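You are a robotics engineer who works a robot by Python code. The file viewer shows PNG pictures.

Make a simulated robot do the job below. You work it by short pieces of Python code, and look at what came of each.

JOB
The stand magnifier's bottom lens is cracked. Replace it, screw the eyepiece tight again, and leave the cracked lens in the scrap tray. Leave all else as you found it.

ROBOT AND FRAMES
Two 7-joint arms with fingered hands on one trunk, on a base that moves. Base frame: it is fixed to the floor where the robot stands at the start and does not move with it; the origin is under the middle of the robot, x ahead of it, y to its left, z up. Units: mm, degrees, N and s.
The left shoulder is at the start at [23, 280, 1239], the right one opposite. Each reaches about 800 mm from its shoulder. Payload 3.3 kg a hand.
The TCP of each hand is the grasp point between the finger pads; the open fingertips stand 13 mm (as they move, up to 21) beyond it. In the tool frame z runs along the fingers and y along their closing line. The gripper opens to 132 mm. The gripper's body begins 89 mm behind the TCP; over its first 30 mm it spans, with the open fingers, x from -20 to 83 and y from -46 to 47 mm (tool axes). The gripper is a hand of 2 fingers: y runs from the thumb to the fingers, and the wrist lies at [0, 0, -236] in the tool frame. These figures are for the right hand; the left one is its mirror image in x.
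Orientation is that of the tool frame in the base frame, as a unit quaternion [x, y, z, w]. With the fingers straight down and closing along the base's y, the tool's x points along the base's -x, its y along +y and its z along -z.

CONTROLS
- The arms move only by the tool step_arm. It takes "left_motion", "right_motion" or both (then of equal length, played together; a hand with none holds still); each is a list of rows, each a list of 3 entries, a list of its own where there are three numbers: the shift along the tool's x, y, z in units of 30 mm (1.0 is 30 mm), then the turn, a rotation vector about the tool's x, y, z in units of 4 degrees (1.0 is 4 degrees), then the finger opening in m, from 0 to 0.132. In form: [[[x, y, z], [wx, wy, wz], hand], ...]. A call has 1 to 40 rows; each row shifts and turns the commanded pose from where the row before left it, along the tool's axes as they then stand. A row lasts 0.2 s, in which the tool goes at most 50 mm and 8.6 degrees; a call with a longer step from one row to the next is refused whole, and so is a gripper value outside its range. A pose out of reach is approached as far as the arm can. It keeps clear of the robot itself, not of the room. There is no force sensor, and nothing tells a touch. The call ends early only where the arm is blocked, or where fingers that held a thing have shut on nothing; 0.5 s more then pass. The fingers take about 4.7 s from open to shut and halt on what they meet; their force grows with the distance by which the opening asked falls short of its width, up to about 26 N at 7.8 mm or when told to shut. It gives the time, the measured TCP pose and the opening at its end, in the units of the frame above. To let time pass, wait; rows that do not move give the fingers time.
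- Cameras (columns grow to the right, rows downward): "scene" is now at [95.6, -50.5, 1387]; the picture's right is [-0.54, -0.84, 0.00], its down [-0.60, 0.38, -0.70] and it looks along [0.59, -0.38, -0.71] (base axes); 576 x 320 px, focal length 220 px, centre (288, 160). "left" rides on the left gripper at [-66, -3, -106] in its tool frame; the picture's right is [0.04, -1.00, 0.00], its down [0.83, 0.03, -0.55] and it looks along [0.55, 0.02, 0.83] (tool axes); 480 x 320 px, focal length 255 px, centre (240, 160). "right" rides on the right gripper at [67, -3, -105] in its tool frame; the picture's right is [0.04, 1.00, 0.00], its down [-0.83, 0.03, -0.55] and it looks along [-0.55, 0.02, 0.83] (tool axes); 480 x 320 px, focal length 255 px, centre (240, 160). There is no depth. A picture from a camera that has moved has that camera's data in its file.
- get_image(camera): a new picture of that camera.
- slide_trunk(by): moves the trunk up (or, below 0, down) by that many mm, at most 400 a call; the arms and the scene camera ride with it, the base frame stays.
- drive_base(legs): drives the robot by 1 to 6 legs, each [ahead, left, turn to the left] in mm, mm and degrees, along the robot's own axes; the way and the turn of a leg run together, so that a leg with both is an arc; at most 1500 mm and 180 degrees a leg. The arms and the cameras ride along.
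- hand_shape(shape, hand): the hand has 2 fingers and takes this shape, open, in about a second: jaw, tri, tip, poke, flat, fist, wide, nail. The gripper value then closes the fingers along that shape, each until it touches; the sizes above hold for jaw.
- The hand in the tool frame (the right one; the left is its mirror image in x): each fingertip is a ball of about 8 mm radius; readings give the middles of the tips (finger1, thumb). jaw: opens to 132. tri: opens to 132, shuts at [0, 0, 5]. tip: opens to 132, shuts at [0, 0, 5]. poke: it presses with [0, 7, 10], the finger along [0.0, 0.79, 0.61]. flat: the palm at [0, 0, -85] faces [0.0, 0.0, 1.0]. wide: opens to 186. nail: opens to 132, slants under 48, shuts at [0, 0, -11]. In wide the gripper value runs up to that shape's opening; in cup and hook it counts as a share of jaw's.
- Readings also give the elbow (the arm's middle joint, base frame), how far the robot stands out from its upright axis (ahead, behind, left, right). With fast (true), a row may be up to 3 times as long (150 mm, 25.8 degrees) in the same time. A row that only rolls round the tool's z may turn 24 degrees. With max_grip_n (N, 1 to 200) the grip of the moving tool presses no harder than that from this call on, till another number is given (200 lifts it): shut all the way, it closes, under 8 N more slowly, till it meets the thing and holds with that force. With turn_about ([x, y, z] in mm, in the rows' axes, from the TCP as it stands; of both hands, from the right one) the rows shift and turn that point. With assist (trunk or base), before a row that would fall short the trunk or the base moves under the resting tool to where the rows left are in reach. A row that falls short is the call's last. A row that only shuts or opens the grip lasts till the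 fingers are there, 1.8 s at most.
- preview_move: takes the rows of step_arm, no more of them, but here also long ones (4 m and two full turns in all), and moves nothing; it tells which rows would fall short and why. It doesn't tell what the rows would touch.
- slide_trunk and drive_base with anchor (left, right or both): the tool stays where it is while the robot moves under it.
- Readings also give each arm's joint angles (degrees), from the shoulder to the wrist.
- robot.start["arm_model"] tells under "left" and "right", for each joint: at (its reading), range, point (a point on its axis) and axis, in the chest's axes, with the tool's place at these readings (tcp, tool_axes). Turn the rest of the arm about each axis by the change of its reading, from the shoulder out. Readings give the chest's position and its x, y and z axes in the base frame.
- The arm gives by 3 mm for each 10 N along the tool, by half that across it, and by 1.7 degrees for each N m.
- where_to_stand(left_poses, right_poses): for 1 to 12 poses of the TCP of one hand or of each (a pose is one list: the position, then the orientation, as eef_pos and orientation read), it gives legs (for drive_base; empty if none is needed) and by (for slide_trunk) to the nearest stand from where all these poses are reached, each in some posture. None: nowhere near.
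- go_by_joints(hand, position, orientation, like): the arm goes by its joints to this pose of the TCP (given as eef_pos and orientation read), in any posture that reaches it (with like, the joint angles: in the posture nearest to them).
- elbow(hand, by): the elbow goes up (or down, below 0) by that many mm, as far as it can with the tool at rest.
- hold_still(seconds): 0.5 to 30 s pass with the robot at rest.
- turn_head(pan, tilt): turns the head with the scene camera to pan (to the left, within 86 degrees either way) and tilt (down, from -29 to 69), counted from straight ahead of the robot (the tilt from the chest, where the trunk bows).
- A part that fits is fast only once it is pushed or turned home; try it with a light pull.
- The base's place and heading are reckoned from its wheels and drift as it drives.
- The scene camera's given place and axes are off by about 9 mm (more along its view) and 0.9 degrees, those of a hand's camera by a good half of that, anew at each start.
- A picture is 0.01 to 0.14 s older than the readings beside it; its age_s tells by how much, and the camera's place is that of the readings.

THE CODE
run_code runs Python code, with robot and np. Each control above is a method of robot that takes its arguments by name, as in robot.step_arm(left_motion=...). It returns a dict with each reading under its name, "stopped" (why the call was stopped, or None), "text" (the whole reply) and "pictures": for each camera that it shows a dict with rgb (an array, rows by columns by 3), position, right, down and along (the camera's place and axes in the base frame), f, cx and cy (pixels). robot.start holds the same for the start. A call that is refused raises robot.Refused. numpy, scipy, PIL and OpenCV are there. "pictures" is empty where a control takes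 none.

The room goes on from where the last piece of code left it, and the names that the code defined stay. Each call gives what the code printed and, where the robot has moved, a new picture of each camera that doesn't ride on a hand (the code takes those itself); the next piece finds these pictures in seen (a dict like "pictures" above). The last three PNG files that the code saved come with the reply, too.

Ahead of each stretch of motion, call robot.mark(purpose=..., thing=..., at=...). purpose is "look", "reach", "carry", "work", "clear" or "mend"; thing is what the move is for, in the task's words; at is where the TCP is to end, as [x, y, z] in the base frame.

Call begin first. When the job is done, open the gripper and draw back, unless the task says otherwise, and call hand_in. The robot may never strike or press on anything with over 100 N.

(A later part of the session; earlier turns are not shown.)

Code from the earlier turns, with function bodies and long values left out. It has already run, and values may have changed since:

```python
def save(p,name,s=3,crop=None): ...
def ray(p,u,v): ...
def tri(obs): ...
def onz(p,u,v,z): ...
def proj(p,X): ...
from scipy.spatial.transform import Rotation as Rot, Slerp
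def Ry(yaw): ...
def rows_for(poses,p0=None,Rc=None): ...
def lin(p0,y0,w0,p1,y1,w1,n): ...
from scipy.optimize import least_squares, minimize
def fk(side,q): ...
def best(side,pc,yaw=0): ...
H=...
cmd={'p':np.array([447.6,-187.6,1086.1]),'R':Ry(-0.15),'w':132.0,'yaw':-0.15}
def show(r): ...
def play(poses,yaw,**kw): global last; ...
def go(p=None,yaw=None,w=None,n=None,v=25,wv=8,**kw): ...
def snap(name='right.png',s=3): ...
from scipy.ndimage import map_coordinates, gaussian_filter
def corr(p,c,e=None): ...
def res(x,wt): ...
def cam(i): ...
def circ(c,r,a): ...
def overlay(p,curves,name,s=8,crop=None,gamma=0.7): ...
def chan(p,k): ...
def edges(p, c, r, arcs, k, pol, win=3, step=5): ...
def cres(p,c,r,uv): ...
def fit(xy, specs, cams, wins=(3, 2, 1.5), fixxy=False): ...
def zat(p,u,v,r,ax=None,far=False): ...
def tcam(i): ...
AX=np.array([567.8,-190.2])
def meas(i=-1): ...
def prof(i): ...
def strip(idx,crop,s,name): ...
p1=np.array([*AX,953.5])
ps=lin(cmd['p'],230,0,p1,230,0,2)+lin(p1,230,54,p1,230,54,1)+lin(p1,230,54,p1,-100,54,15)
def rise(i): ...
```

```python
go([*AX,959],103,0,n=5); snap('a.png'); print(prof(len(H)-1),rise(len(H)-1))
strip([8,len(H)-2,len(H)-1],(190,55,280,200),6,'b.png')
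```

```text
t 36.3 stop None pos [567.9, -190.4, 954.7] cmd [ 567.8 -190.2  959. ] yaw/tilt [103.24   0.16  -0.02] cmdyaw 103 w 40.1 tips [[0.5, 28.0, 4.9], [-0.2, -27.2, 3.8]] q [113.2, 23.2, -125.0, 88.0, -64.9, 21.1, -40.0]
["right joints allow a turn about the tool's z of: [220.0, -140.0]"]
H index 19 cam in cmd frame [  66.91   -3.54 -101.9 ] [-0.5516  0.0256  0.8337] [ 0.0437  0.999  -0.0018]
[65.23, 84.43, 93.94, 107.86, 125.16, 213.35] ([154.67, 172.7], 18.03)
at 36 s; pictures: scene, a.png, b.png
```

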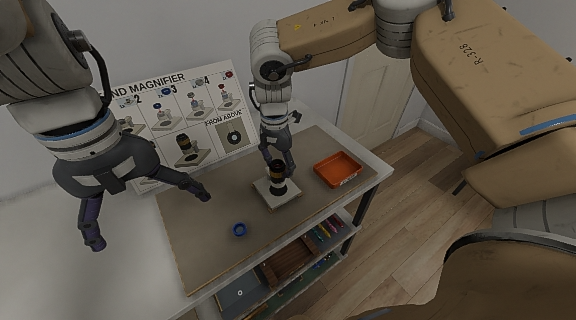

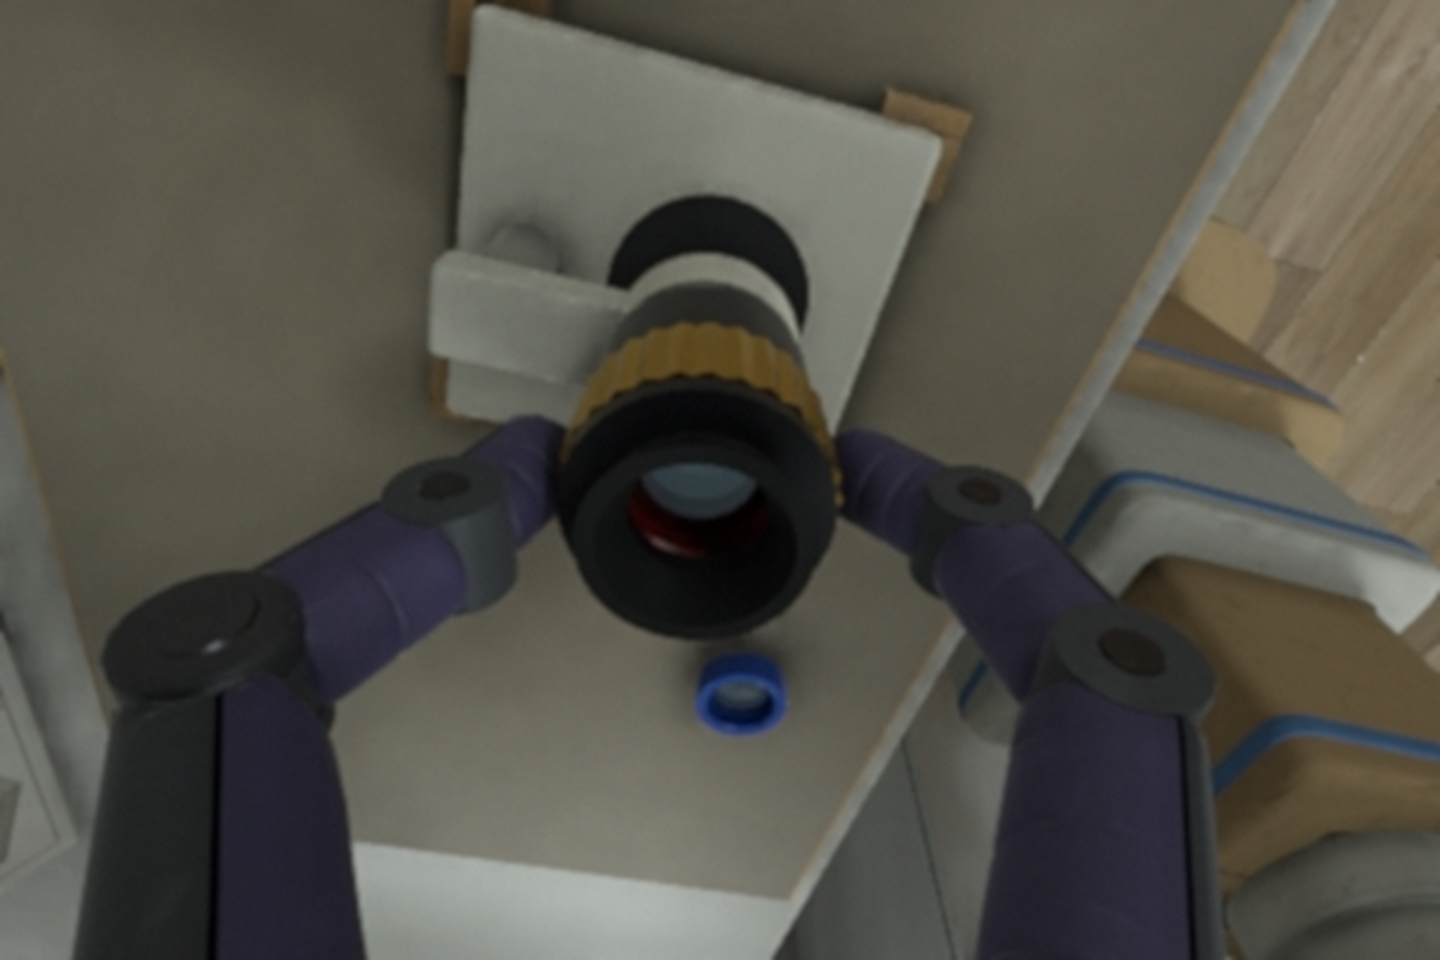

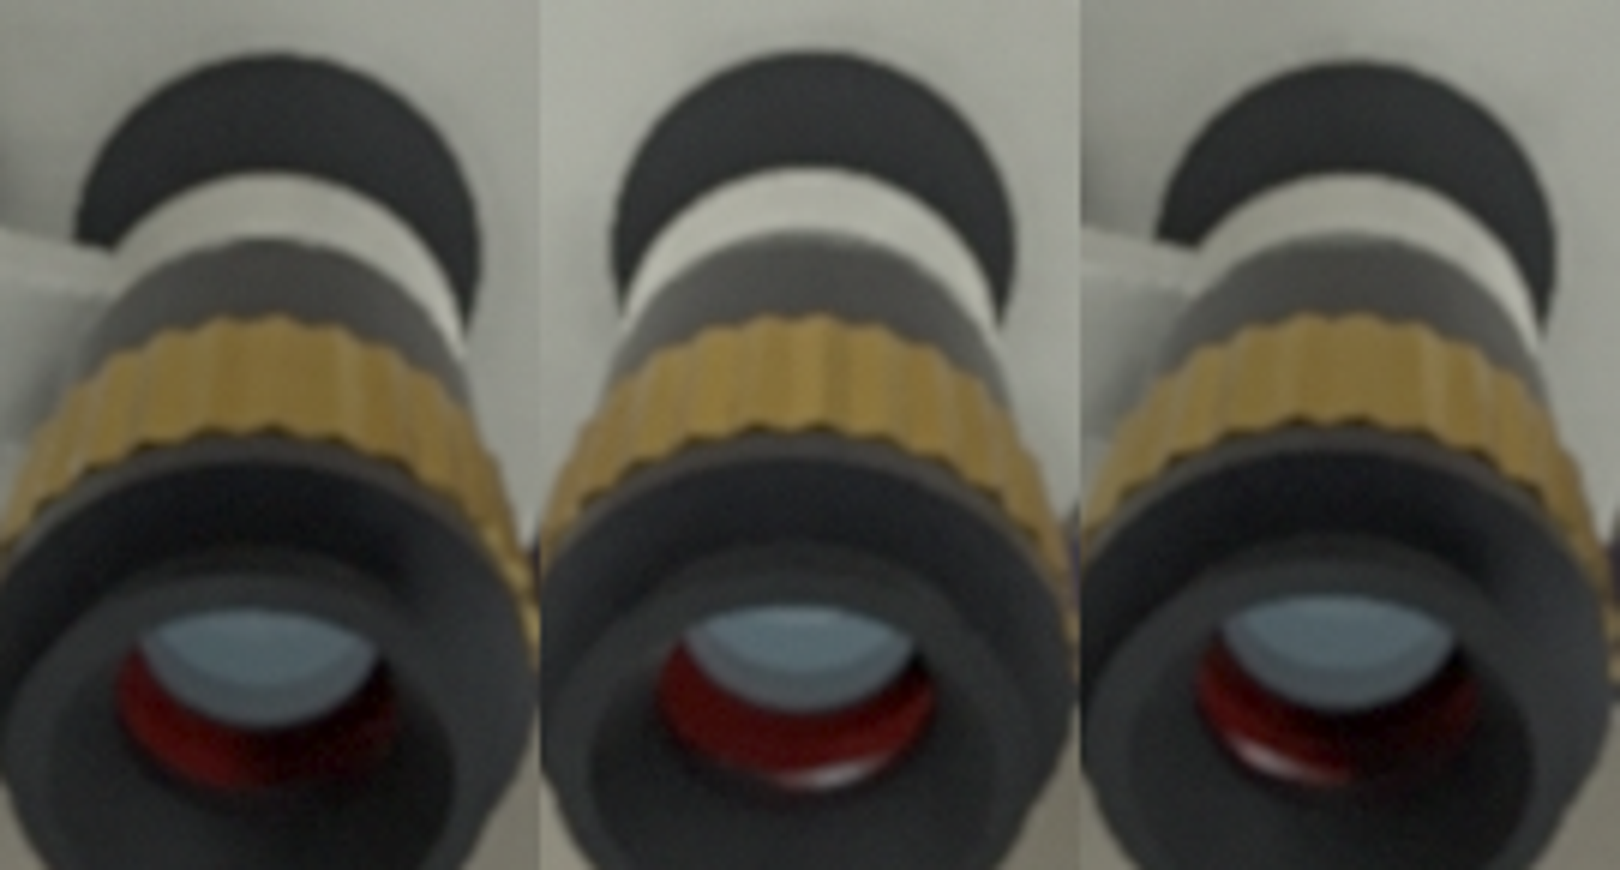

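```python
def search(p,X,X2,k,pol,win,thr=0.08):
    # X points, X2 points shifted 'outward'; tangent from neighbours
    uv=proj(p,X);t=np.gradient(uv,axis=0);t/=np.linalg.norm(t,axis=1)[:,None]
    n=np.stack([t[:,1],-t[:,0]],1);n*=np.sign(((proj(p,X2)-uv)*n).sum(1))[:,None]
    g=chan(p,k);ss=np.arange(-win,win+.01,.1);idx=[];out=[]
    for ii,(q,m) in enumerate(zip(uv,n)):
        if not(4<q[0]<g.shape[1]-4 and 4<q[1]<316): continue
        xy=q+ss[:,None]*m;v=map_coordinates(g,[xy[:,1]-.5,xy[:,0]-.5],order=3,prefilter=False);dv=np.gradient(v)
        dv=np.abs(dv) if pol==0 else dv*pol
        j=dv.argmax()
        if 1<j<len(ss)-2 and dv[j]>thr: out.append(xy[j]);idx.append(ii)
    return np.array(idx,int),np.array(out).reshape(-1,2),n[idx]
def arc(p,c,r,a1,a2,k,pol,step=4):
    a0=np.degrees(np.arctan2(*(p['position'][:2]-np.array(c[:2]))[::-1]));a=np.arange(a1,a2+.1,step)+a0
    return (circ(c,r,a),circ(c,r+1,a),k,pol)
def T(X,x,c0): return Rot.from_rotvec(np.radians(x[3:6])).apply(X-c0)+c0+x[:3]
def posefit(p,curves,c0,sig,wins=(4,3,2,1.5),mask=None,x0=None):
    x=np.zeros(6) if x0 is None else np.array(x0,float);c0=np.array(c0,float)
    for w in wins:
        D=[]
        for X,X2,k,pol in curves:
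            i,uv,n=search(p,T(X,x,c0),T(X2,x,c0),k,pol,w)
            if len(i)==0: continue
            Xi=X[i]
            if mask is not None and len(X)==41:
                ok=mask(uv);Xi,uv,n=Xi[ok],uv[ok],n[ok]
            D.append((Xi,uv,n))
        XX,UV,N=[np.vstack(z) for z in zip(*D)]
        so=least_squares(lambda x:np.r_[((proj(p,T(XX,x,c0))-UV)*N).sum(1)/.3,x/np.array(sig)],x,loss='cauchy');x=so.x
    return x,np.median(np.abs(so.fun))*.3,len(XX)
PC=np.array([[520.5,-140,863],[523.5,-242.8,863],[635,-240,863],[632,-137.2,863]])
def plate(PC):
    cs=[];m=PC.mean(0)
    for i in range(4):
        X=PC[i]+np.outer(np.linspace(.08,.92,41),PC[(i+1)%4]-PC[i]);cs.append((X,X+(X.mean(0)-m)*.02,'g',-1))
    return cs
msk=lambda uv:~(((uv[:,0]>178)&(uv[:,0]<285)&(uv[:,1]>105))|(uv[:,1]>136))
def standcurves(p): return plate(PC)+[arc(p,[*AX,864.1],26.6,-84,84,'g',1),arc(p,[*AX,892.8],21.14,-56,56,'g',-1),arc(p,[*AX,912.9],20.92,-56,56,'g',1)]
# refine eyepiece top rim
xt=fit(AX,[('top',971,17.3,[(120,240)],'g',1,3,3)],[cam(0),cam(1),cam(2),tcam(7),tcam(8)],wins=(5,4,3,2),fixxy=True)
def epcurves(p,ax=AX,dz=0): return [arc(p,[*ax,935.7+dz],22.29,-50,50,'y',-1,2),arc(p,[*ax,956.3+dz],22.0,-60,60,'y',1,2),arc(p,[*ax,xt[2]+dz],xt[3],120,240,'g',1,2),arc(p,[*ax,960.5+dz],21.5,92,116,'g',1,2),arc(p,[*ax,960.5+dz],21.5,-116,-92,'g',1,2)]
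ANG=dict(zip(range(5,20),[0,0,90,203,330,330,330,330,495,660,660,660,660,790,863]))
def rel(i):
    p=tcam(i);c0=[*AX,940]
    xs,e1,n1=posefit(p,standcurves(p),c0,[10,10,10,1.5,1.5,3],mask=msk)
    xe,e2,n2=posefit(p,epcurves(p),c0,[10,10,20,.7,.7,.01],x0=[0,0,H[i]['cp'][2]-950.5,0,0,0])
    print(i,ANG.get(i),'stand',np.round(xs,2),round(e1,2),'| ep',np.round(xe[:5],2),round(e2,2),'| rel',np.round((xe-xs)[:5],2))
    return xs,xe
for i in range(5,20): xs,xe=rel(i)
p=tcam(19);overlay(p,[T(c[0],xs,np.r_[AX,940]) for c in standcurves(p)]+[T(c[0],xe,np.r_[AX,940]) for c in epcurves(p)],'a.png',5);
```

```text
xy [ 567.8 -190.2] rms px 0.89 [('top', 968.8, 17.47, 115)]
5 0 stand [ 0.68  0.38 -0.46  0.1  -0.05 -0.38] 0.11 | ep [ 0.81  0.84  1.39 -1.11  0.06] 0.21 | rel [ 0.14  0.46  1.85 -1.21  0.11]
6 0 stand [ 0.36  0.65 -0.48  0.11 -0.02 -0.55] 0.1 | ep [ 0.55  1.12  1.41 -1.16 -0.01] 0.29 | rel [ 0.19  0.47  1.9  -1.28  0.  ]
7 90 stand [-0.47  0.8   0.85 -0.34  1.24  0.06] 0.24 | ep [-0.85  0.73  1.32 -0.46 -1.08] 0.21 | rel [-0.38 -0.07  0.47 -0.11 -2.32]
8 203 stand [-0.43 -0.31 -0.18 -0.65 -0.02 -0.06] 0.1 | ep [-0.4  -0.86  2.09  0.56  0.37] 0.19 | rel [ 0.03 -0.56  2.27  1.22  0.39]
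9 330 stand [ 0.12 -0.08  1.26  0.84 -0.98 -0.1 ] 0.18 | ep [ 0.85  0.56  3.01 -0.62  0.19] 0.2 | rel [ 0.73  0.63  1.75 -1.46  1.17]
10 330 stand [ 0.31  0.49  3.28  0.56 -0.8  -0.27] 0.26 | ep [ 0.77  0.87  5.1  -0.42  0.29] 0.2 | rel [ 0.46  0.38  1.82 -0.98  1.1 ]
11 330 stand [-0.14  1.06 -0.4   0.01 -0.29  0.14] 0.1 | ep [ 0.24  1.46  2.41 -1.16 -0.39] 0.21 | rel [ 0.37  0.4   2.8  -1.17 -0.1 ]
12 330 stand [-0.11  0.26  0.28  0.01 -0.3  -0.25] 0.1 | ep [ 0.04  0.52  2.81 -1.08  0.07] 0.2 | rel [ 0.15  0.26  2.53 -1.09  0.37]
13 495 stand [-0.26  0.07  1.96 -0.28  0.17 -0.15] 0.17 | ep [-0.61  0.01  4.09  0.84 -0.2 ] 0.19 | rel [-0.34 -0.06  2.12  1.11 -0.37]
14 660 stand [ 0.01 -0.1   3.64  0.16 -0.58 -0.28] 0.29 | ep [ 0.52  0.07  6.37 -1.06  0.51] 0.2 | rel [ 0.51  0.18  2.73 -1.22  1.1 ]
15 660 stand [ 0.61  0.07  7.57  0.39  0.52 -0.08] 0.29 | ep [ 0.67  0.01  8.89 -0.87  1.11] 0.19 | rel [ 0.06 -0.06  1.32 -1.26  0.6 ]
16 660 stand [-0.46  0.62 -0.13 -0.02 -0.18 -0.38] 0.1 | ep [-0.19  1.1   3.54 -1.04  0.06] 0.21 | rel [ 0.26  0.48  3.67 -1.03  0.24]
17 660 stand [ 0.04  0.46  0.59 -0.08 -0.13 -0.7 ] 0.11 | ep [ 0.1   0.85  4.02 -1.02  0.19] 0.3 | rel [ 0.06  0.39  3.44 -0.94  0.32]
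18 790 stand [-0.96  0.12  4.07 -0.59  0.11 -0.17] 0.11 | ep [-0.69  0.1   5.84  0.05 -0.75] 0.2 | rel [ 0.27 -0.02  1.77  0.63 -0.86]
19 863 stand [-0.49  0.43  4.06 -1.17  0.04 -0.22] 0.19 | ep [-0.33 -0.72  8.45  1.53  0.5 ] 0.2 | rel [ 0.16 -1.14  4.4   2.69  0.46]
crop (134, 0, 326, 228) 5
at 36 s; pictures: a.png
```

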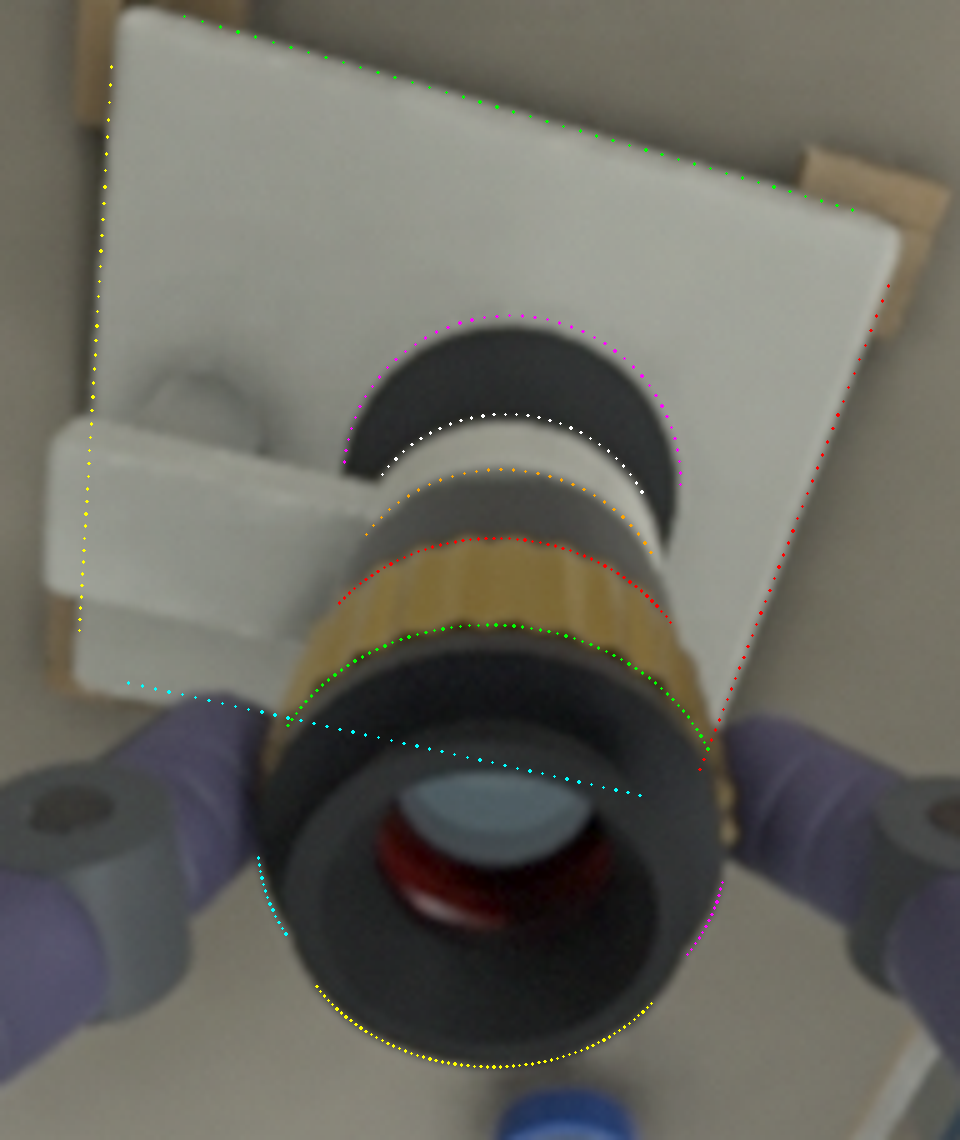

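```python
go([*AX,957],230,0,n=7); snap('a.png'); print(prof(len(H)-1),rise(len(H)-1)); rel(len(H)-1)
strip([9,14,len(H)-1],(190,55,280,200),6,'b.png')
```

```text
t 38.0 stop None pos [566.2, -191.3, 954.6] cmd [ 567.8 -190.2  957. ] yaw/tilt [-129.59    0.     -0.  ] cmdyaw 230 w 40.0 tips [[0.5, 28.0, 4.9], [-0.5, -27.9, 3.9]] q [116.5, 21.3, -131.7, 89.7, -58.2, 23.7, -164.0]
["right joints allow a turn about the tool's z of: [340.0, -10.0]"]
H index 20 cam in cmd frame [  65.56   -2.92 -102.8 ] [-0.5509  0.0255  0.8342] [0.0463 0.9989 0.0002]
[63.71, 83.52, 93.34, 107.93, 125.91, 213.68] ([155.75, 172.55], 16.8)
20 None stand [ 0.32  0.27  3.08  0.29 -0.15 -0.53] 0.19 | ep [ 0.54  0.5   6.75 -0.62  0.75] 0.2 | rel [ 0.22  0.23  3.67 -0.92  0.89]
at 38 s; pictures: scene, a.png, b.png
```

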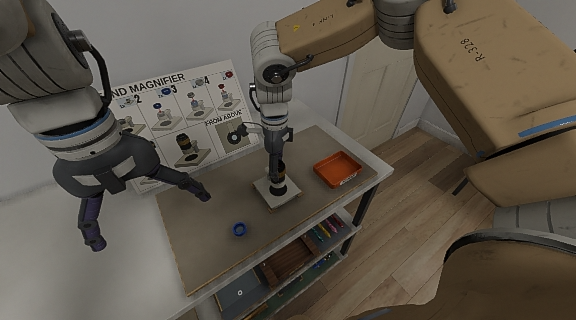

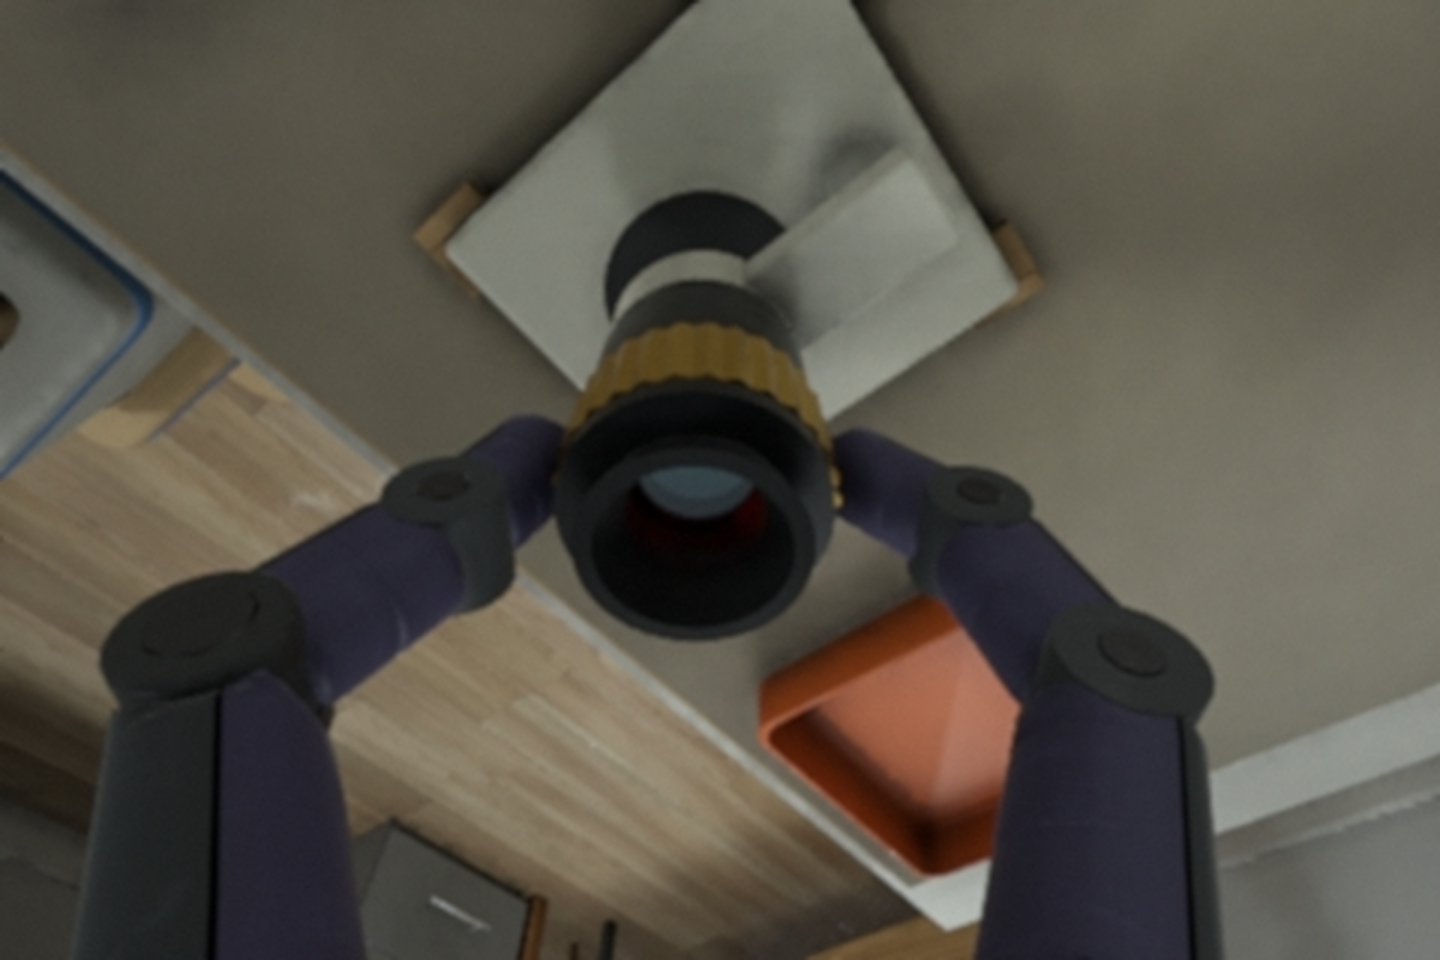

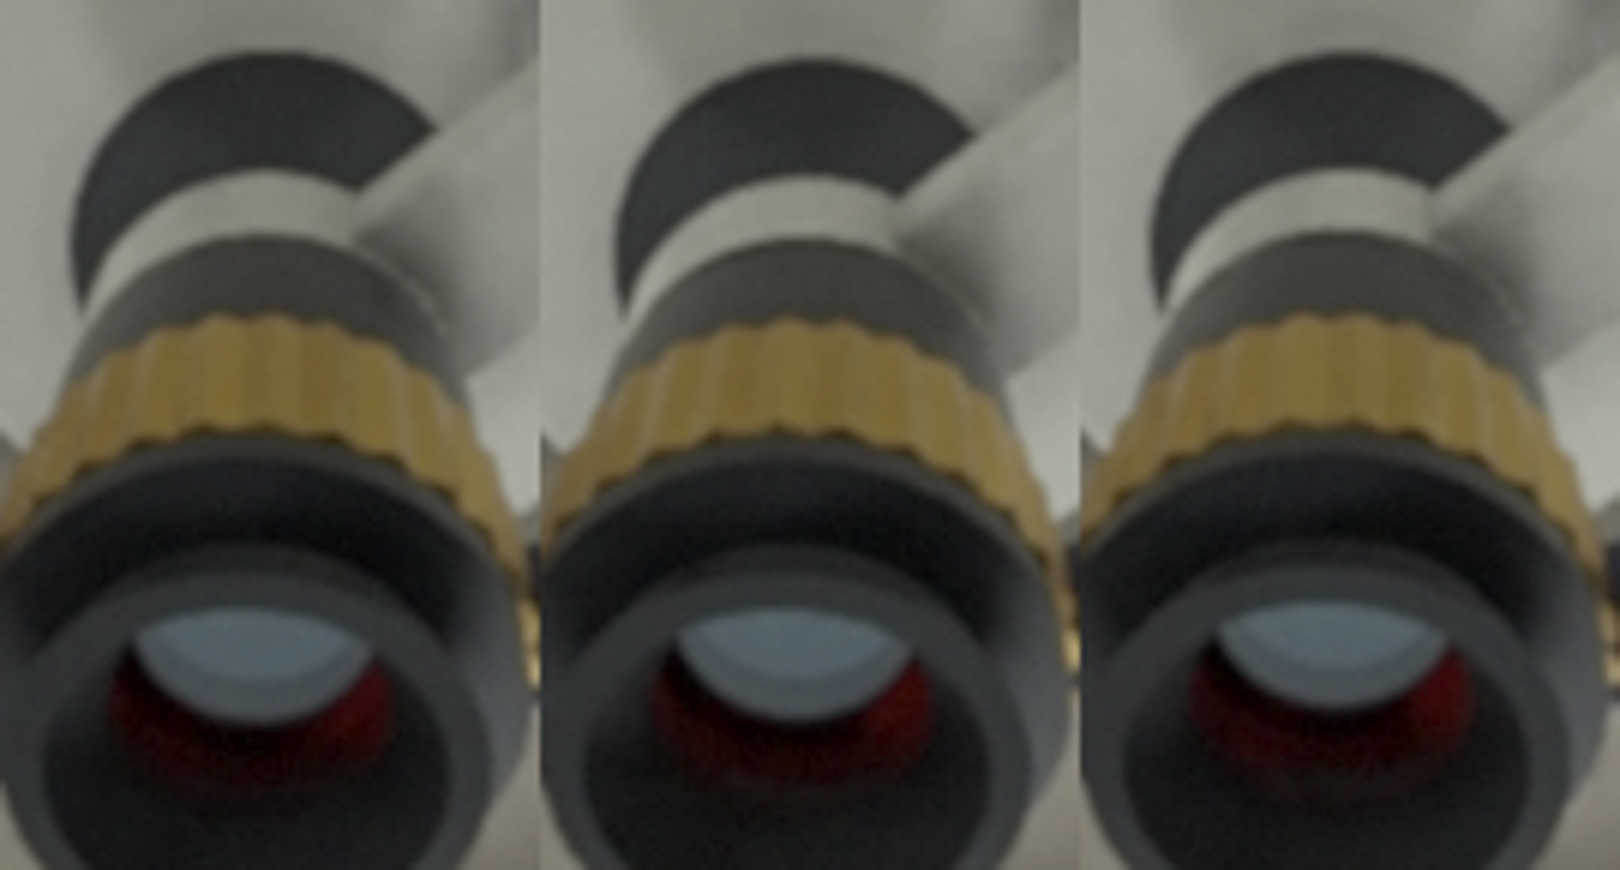

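```python
robot.mark(purpose='work',thing='eyepiece (unscrew, new grip)',at=[*AX,953.8])
p1=np.array([*AX,953.8])
ps=lin(cmd['p'],230,54,p1,230,54,3)+lin(p1,230,54,p1,-100,54,15)+lin(p1,-100,0,p1,-100,0,1)
ps.insert(len(ps)-1,(p1,Ry(-100),54))
play(ps,-100); snap('a.png'); print(prof(len(H)-1)); rel(len(H)-1)
robot.mark(purpose='work',thing='eyepiece (unscrew)',at=[*AX,957])
go([*AX,956.5],30,0,n=8); snap('a.png'); print(prof(len(H)-1),rise(len(H)-1)); rel(len(H)-1)
strip([18,len(H)-2,len(H)-1],(190,55,280,200),6,'b.png')
```

```text
t 43.2 stop None pos [567.5, -191.4, 952.6] cmd [ 567.8 -190.2  953.8] yaw/tilt [-99.82   0.22   0.26] cmdyaw -100 w 40.1 tips [[0.5, 28.0, 4.9], [-0.5, -27.9, 3.9]] q [107.0, 25.7, -113.9, 85.3, -74.4, 15.8, 158.4]
["right joints allow a turn about the tool's z of: [10.0, -340.0]"]
H index 21 cam in cmd frame [  65.71   -3.97 -104.8 ] [-0.5506  0.0201  0.8345] [0.0441 0.999  0.0052]
[64.44, 84.45, 94.3, 109.16, 127.57, 213.52]
21 None stand [ 0.09  0.4   1.11  0.04 -0.28 -0.58] 0.1 | ep [ 0.11  0.8   5.5  -1.07  0.09] 0.22 | rel [ 0.02  0.4   4.39 -1.1   0.36]
t 45.2 stop None pos [568.6, -190.6, 953.4] cmd [ 567.8 -190.2  956.5] yaw/tilt [30.27  0.17  0.19] cmdyaw 30 w 39.7 tips [[0.5, 28.0, 4.9], [0.5, -26.7, 3.5]] q [113.1, 23.2, -125.2, 88.0, -64.5, 21.1, 33.1]
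["right joints allow a turn about the tool's z of: [140.0, -210.0]"]
H index 22 cam in cmd frame [  66.09   -4.68 -102.4 ] [-0.5518  0.0271  0.8335] [ 0.0448  0.999  -0.003 ]
[64.3, 84.12, 93.72, 109.11, 127.32, 215.63] ([157.49, 173.39], 15.9)
22 None stand [-0.93  0.36  4.64 -0.5  -0.11  0.  ] 0.13 | ep [-0.74  0.21  7.33  0.45 -0.89] 0.2 | rel [ 0.19 -0.14  2.69  0.96 -0.78]
at 45 s; pictures: scene, a.png, b.png
```

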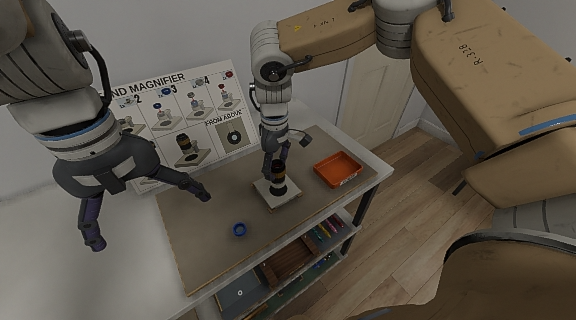

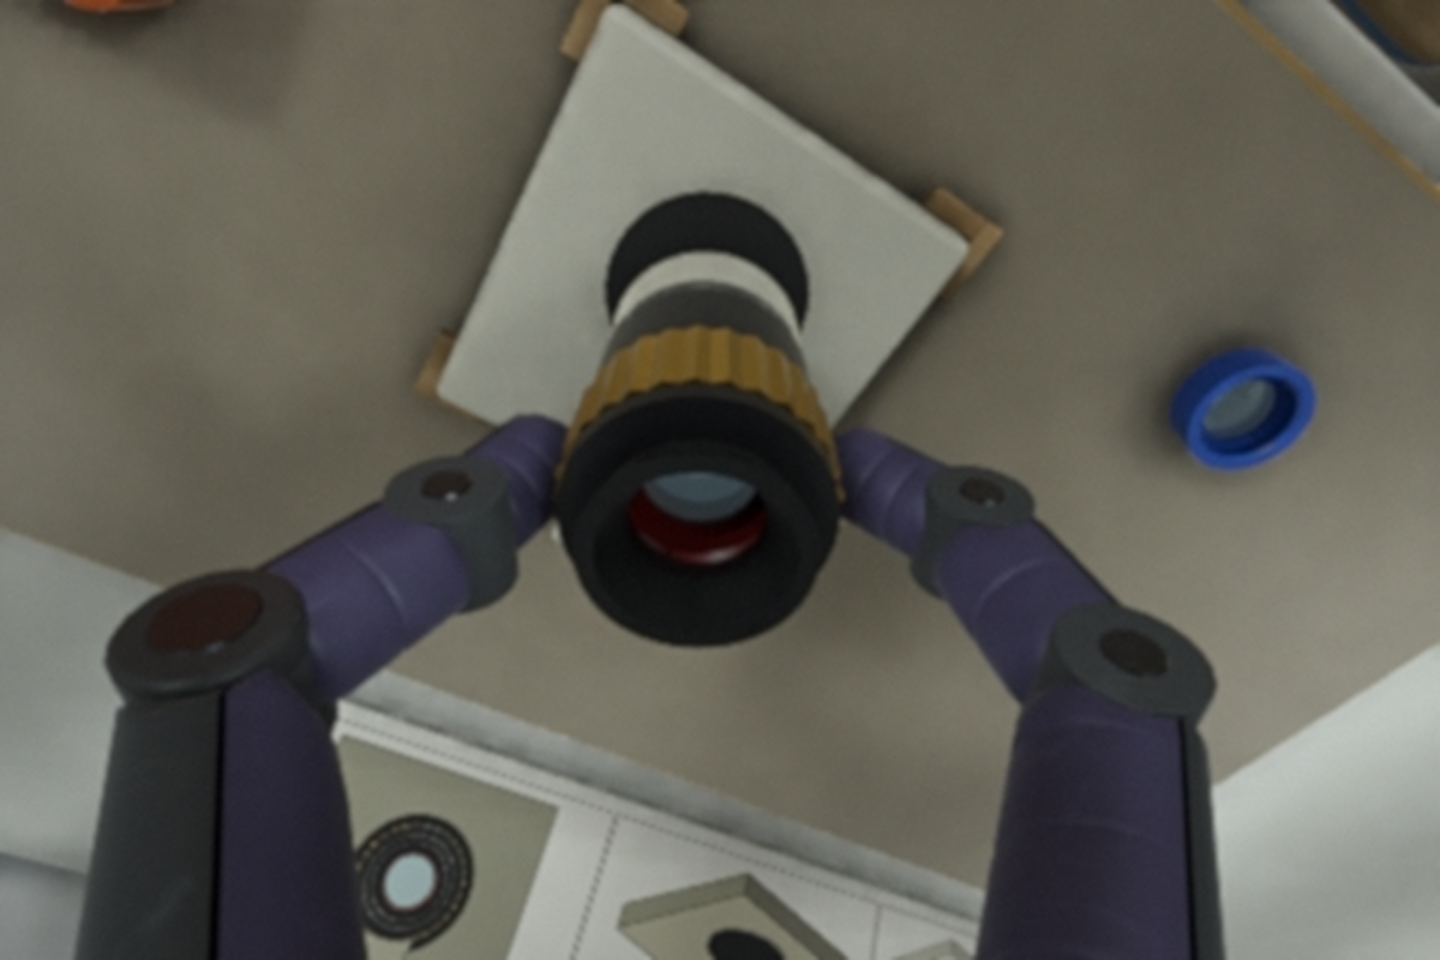

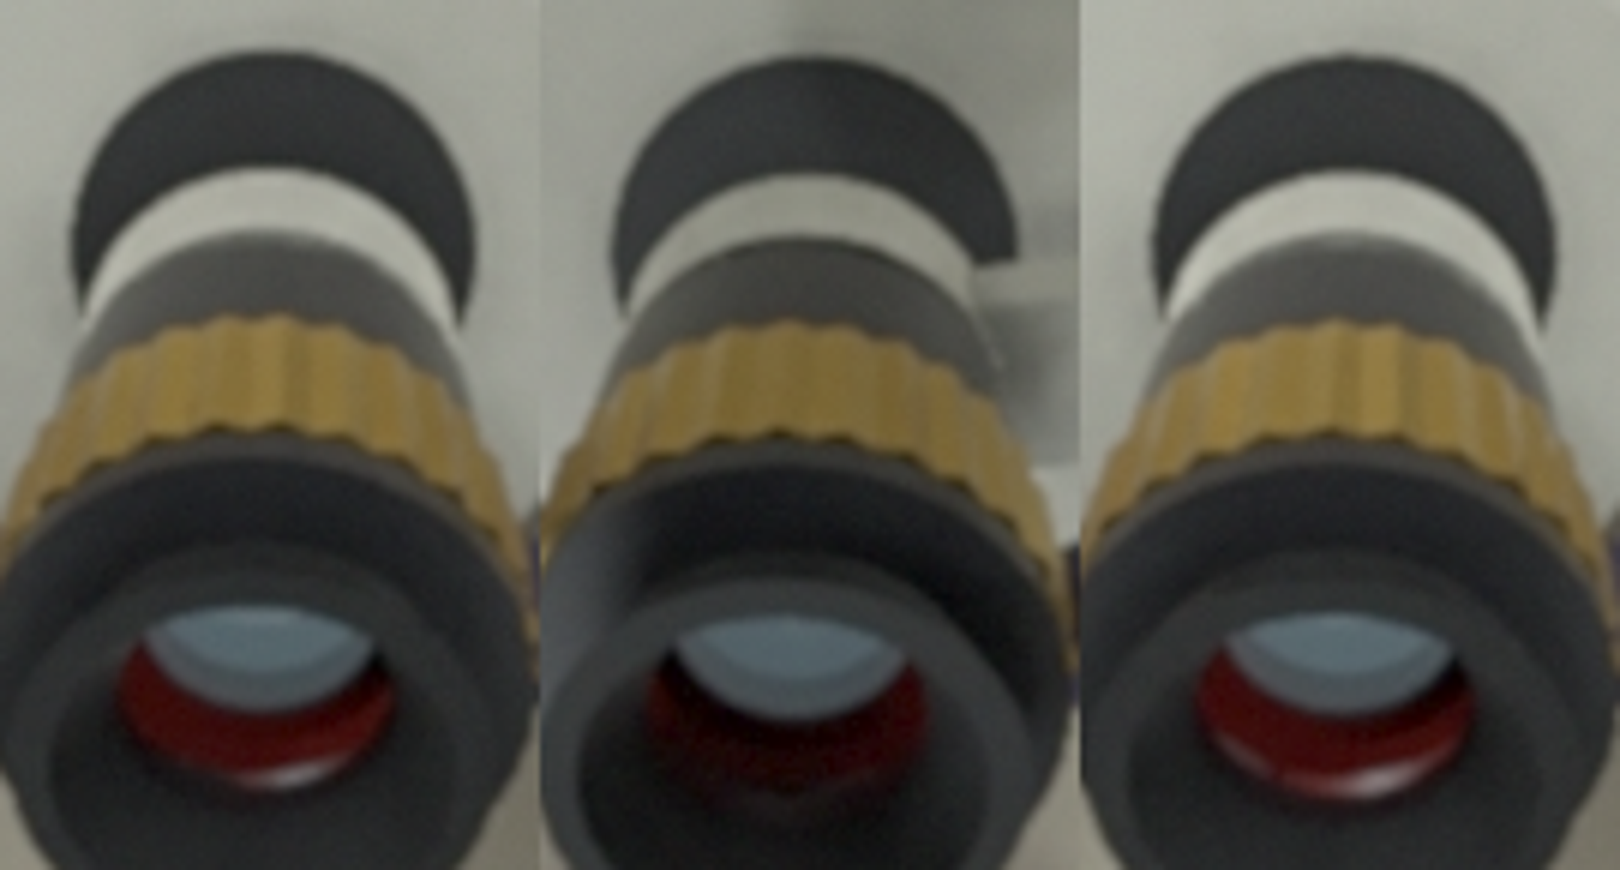

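```python
go([*AX,957.3],230,0,n=11); snap('a.png'); print(prof(len(H)-1),rise(len(H)-1)); rel(len(H)-1)
strip([14,20,len(H)-1],(190,55,280,200),6,'b.png')
```

```text
t 48.1 stop None pos [566.5, -191.4, 954.2] cmd [ 567.8 -190.2  957.3] yaw/tilt [-129.69    0.05    0.1 ] cmdyaw 230 w 39.3 tips [[0.5, 28.0, 4.9], [-0.1, -28.4, 3.9]] q [117.4, 21.0, -133.1, 90.0, -56.8, 24.5, -163.3]
["right joints allow a turn about the tool's z of: [340.0, -10.0]"]
H index 23 cam in cmd frame [  65.66   -3.27 -102.6 ] [-0.5512  0.0214  0.8341] [0.0426 0.9992 0.0025]
[63.76, 83.53, 93.34, 108.44, 126.62, 215.08] ([156.83, 172.52], 15.69)
23 None stand [ 0.41  0.25  3.41  0.23 -0.22 -0.41] 0.21 | ep [ 0.64  0.47  7.99 -0.75  0.72] 0.2 | rel [ 0.23  0.21  4.58 -0.99  0.94]
at 48 s; pictures: scene, a.png, b.png
```

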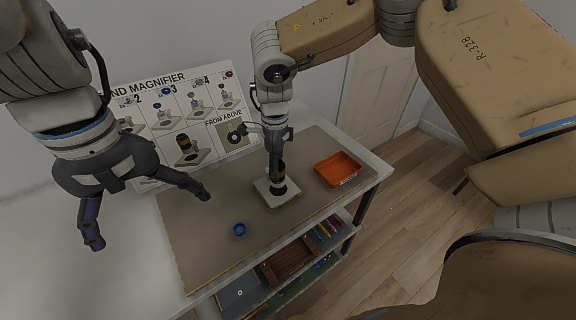

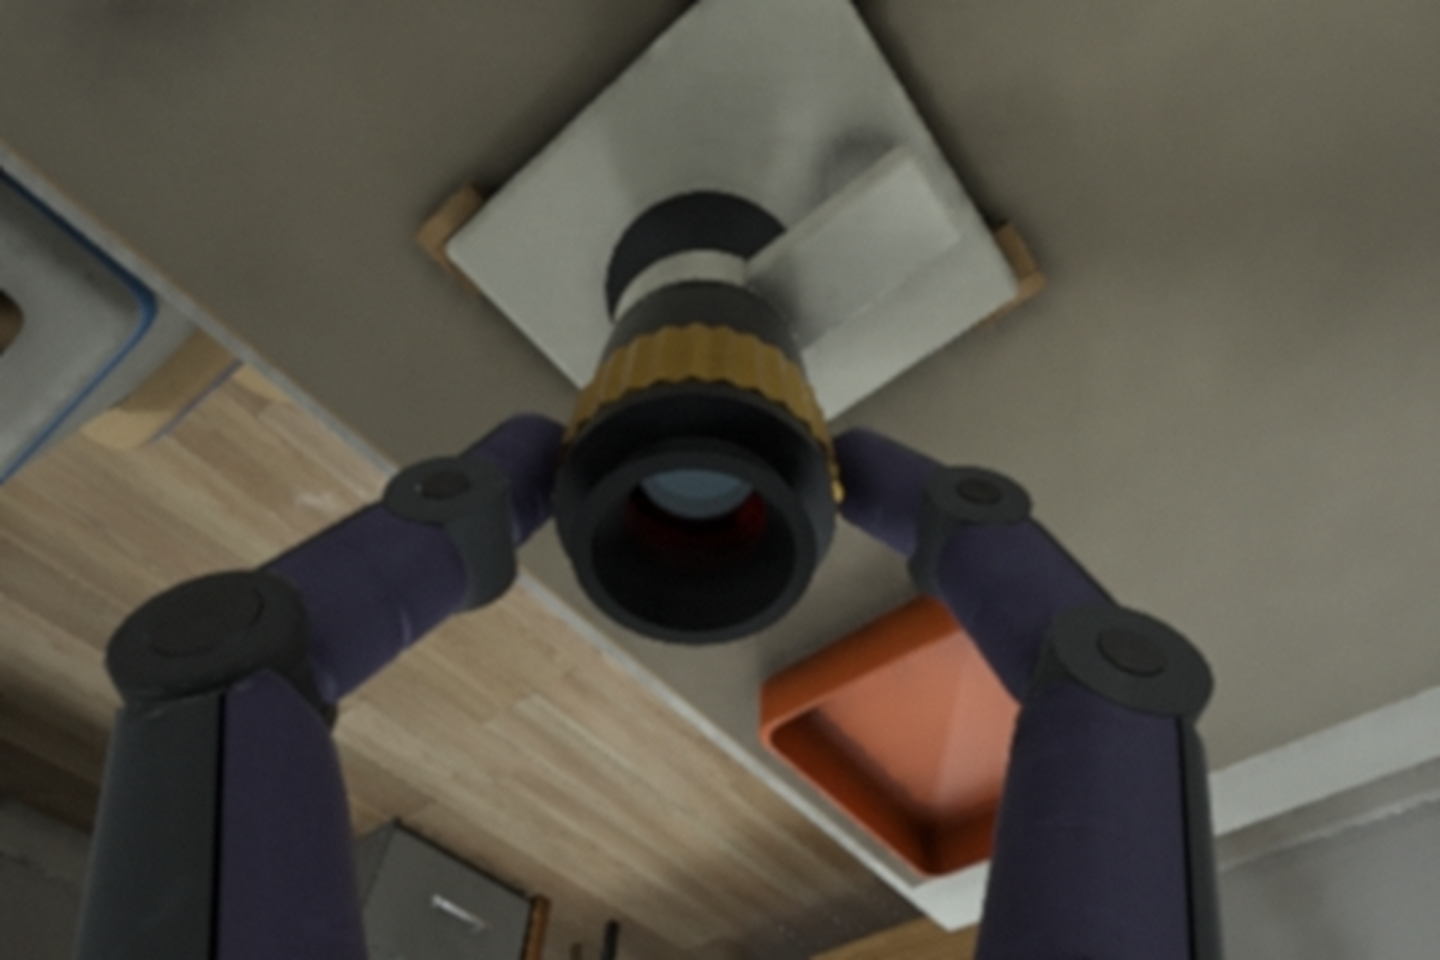

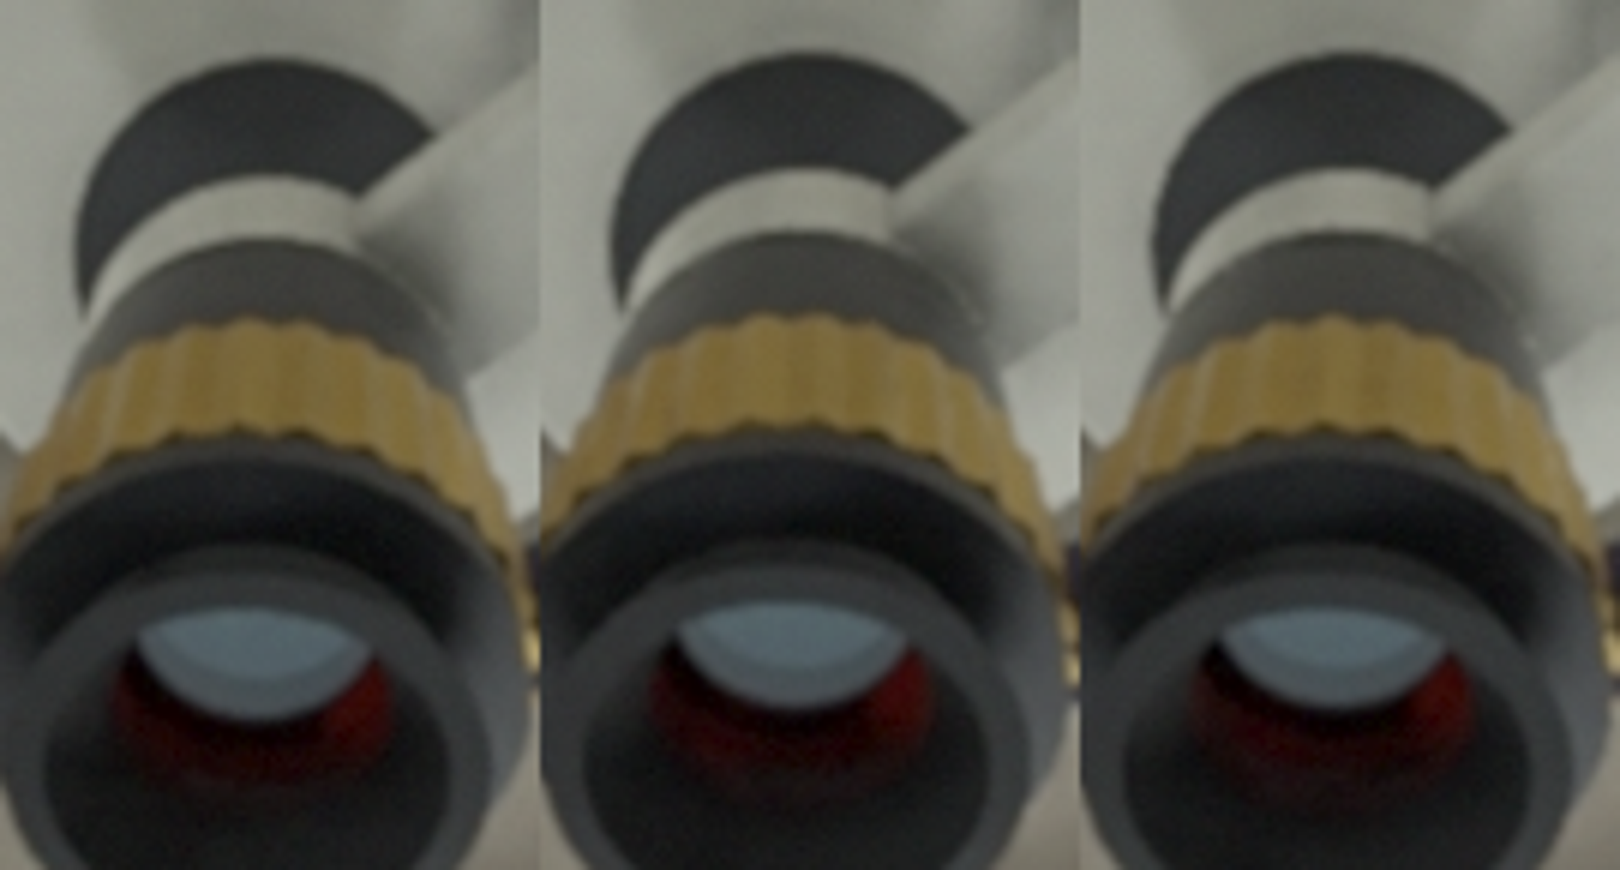

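```python
def regrip(z,y0,y1):
    p1=np.array([*AX,z])
    ps=lin(cmd['p'],y0,54,p1,y0,54,3)+lin(p1,y0,54,p1,y1,54,int(np.ceil(abs(y1-y0)/22)))+[(p1,Ry(y1),54),(p1,Ry(y1),0)]
    return play(ps,y1)
def stretch(k):
    z=950.3+0.92*k+0.8
    robot.mark(purpose='work',thing='eyepiece (unscrew, new grip)',at=[*AX,z])
    regrip(z,230,-100)
    robot.mark(purpose='work',thing='eyepiece (unscrew)',at=[*AX,z+3])
    go([*AX,z+2.6],30,0,n=7); snap('a.png'); print(prof(len(H)-1),rise(len(H)-1)); xs,xe=rel(len(H)-1)
    d=(xe-xs)[2]-(2.69+0.92*(k-3)); print('excess',d)
    if abs(d)>0.5: return True
    go([*AX,z+3.4],230,0,n=10); snap('a.png'); print(prof(len(H)-1),rise(len(H)-1)); xs,xe=rel(len(H)-1)
    d=(xe-xs)[2]-(4.58+0.92*(k-3)); print('excess',d)
    return abs(d)>0.5
print(stretch(4))
strip([len(H)-3,len(H)-2,len(H)-1],(190,55,280,200),6,'b.png')
```

```text
t 54.1 stop None pos [566.1, -191.5, 954.6] cmd [ 567.8 -190.2  954.8] yaw/tilt [-99.82   0.24   0.1 ] cmdyaw -100 w 40.0 tips [[0.5, 28.0, 4.9], [0.1, -26.8, 3.6]] q [106.9, 25.7, -113.3, 85.2, -75.0, 15.7, 158.4]
["right joints allow a turn about the tool's z of: [10.0, -340.0]"]
t 56.0 stop None pos [567.3, -190.1, 958.9] cmd [ 567.8 -190.2  957.4] yaw/tilt [30.27 -0.22  0.06] cmdyaw 30 w 40.0 tips [[0.5, 28.0, 4.9], [0.1, -26.8, 3.6]] q [113.5, 23.4, -124.5, 88.2, -65.3, 21.0, 33.0]
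["right joints allow a turn about the tool's z of: [140.0, -210.0]"]
H index 24 cam in cmd frame [  65.53   -2.7  -104.92] [-0.5578  0.0241  0.8296] [0.0449 0.999  0.0012]
[61.85, 81.31, 90.9, 108.38, 126.36, 214.39] ([156.52, 168.28], 11.76)
24 None stand [-0.85 -0.81  0.92 -0.33  0.05 -0.15] 0.12 | ep [-0.82  0.19  7.39  0.32 -0.8 ] 0.2 | rel [ 0.03  0.99  6.47  0.65 -0.85]
excess 2.861855390587095
True
at 56 s; pictures: scene, a.png, b.png
```

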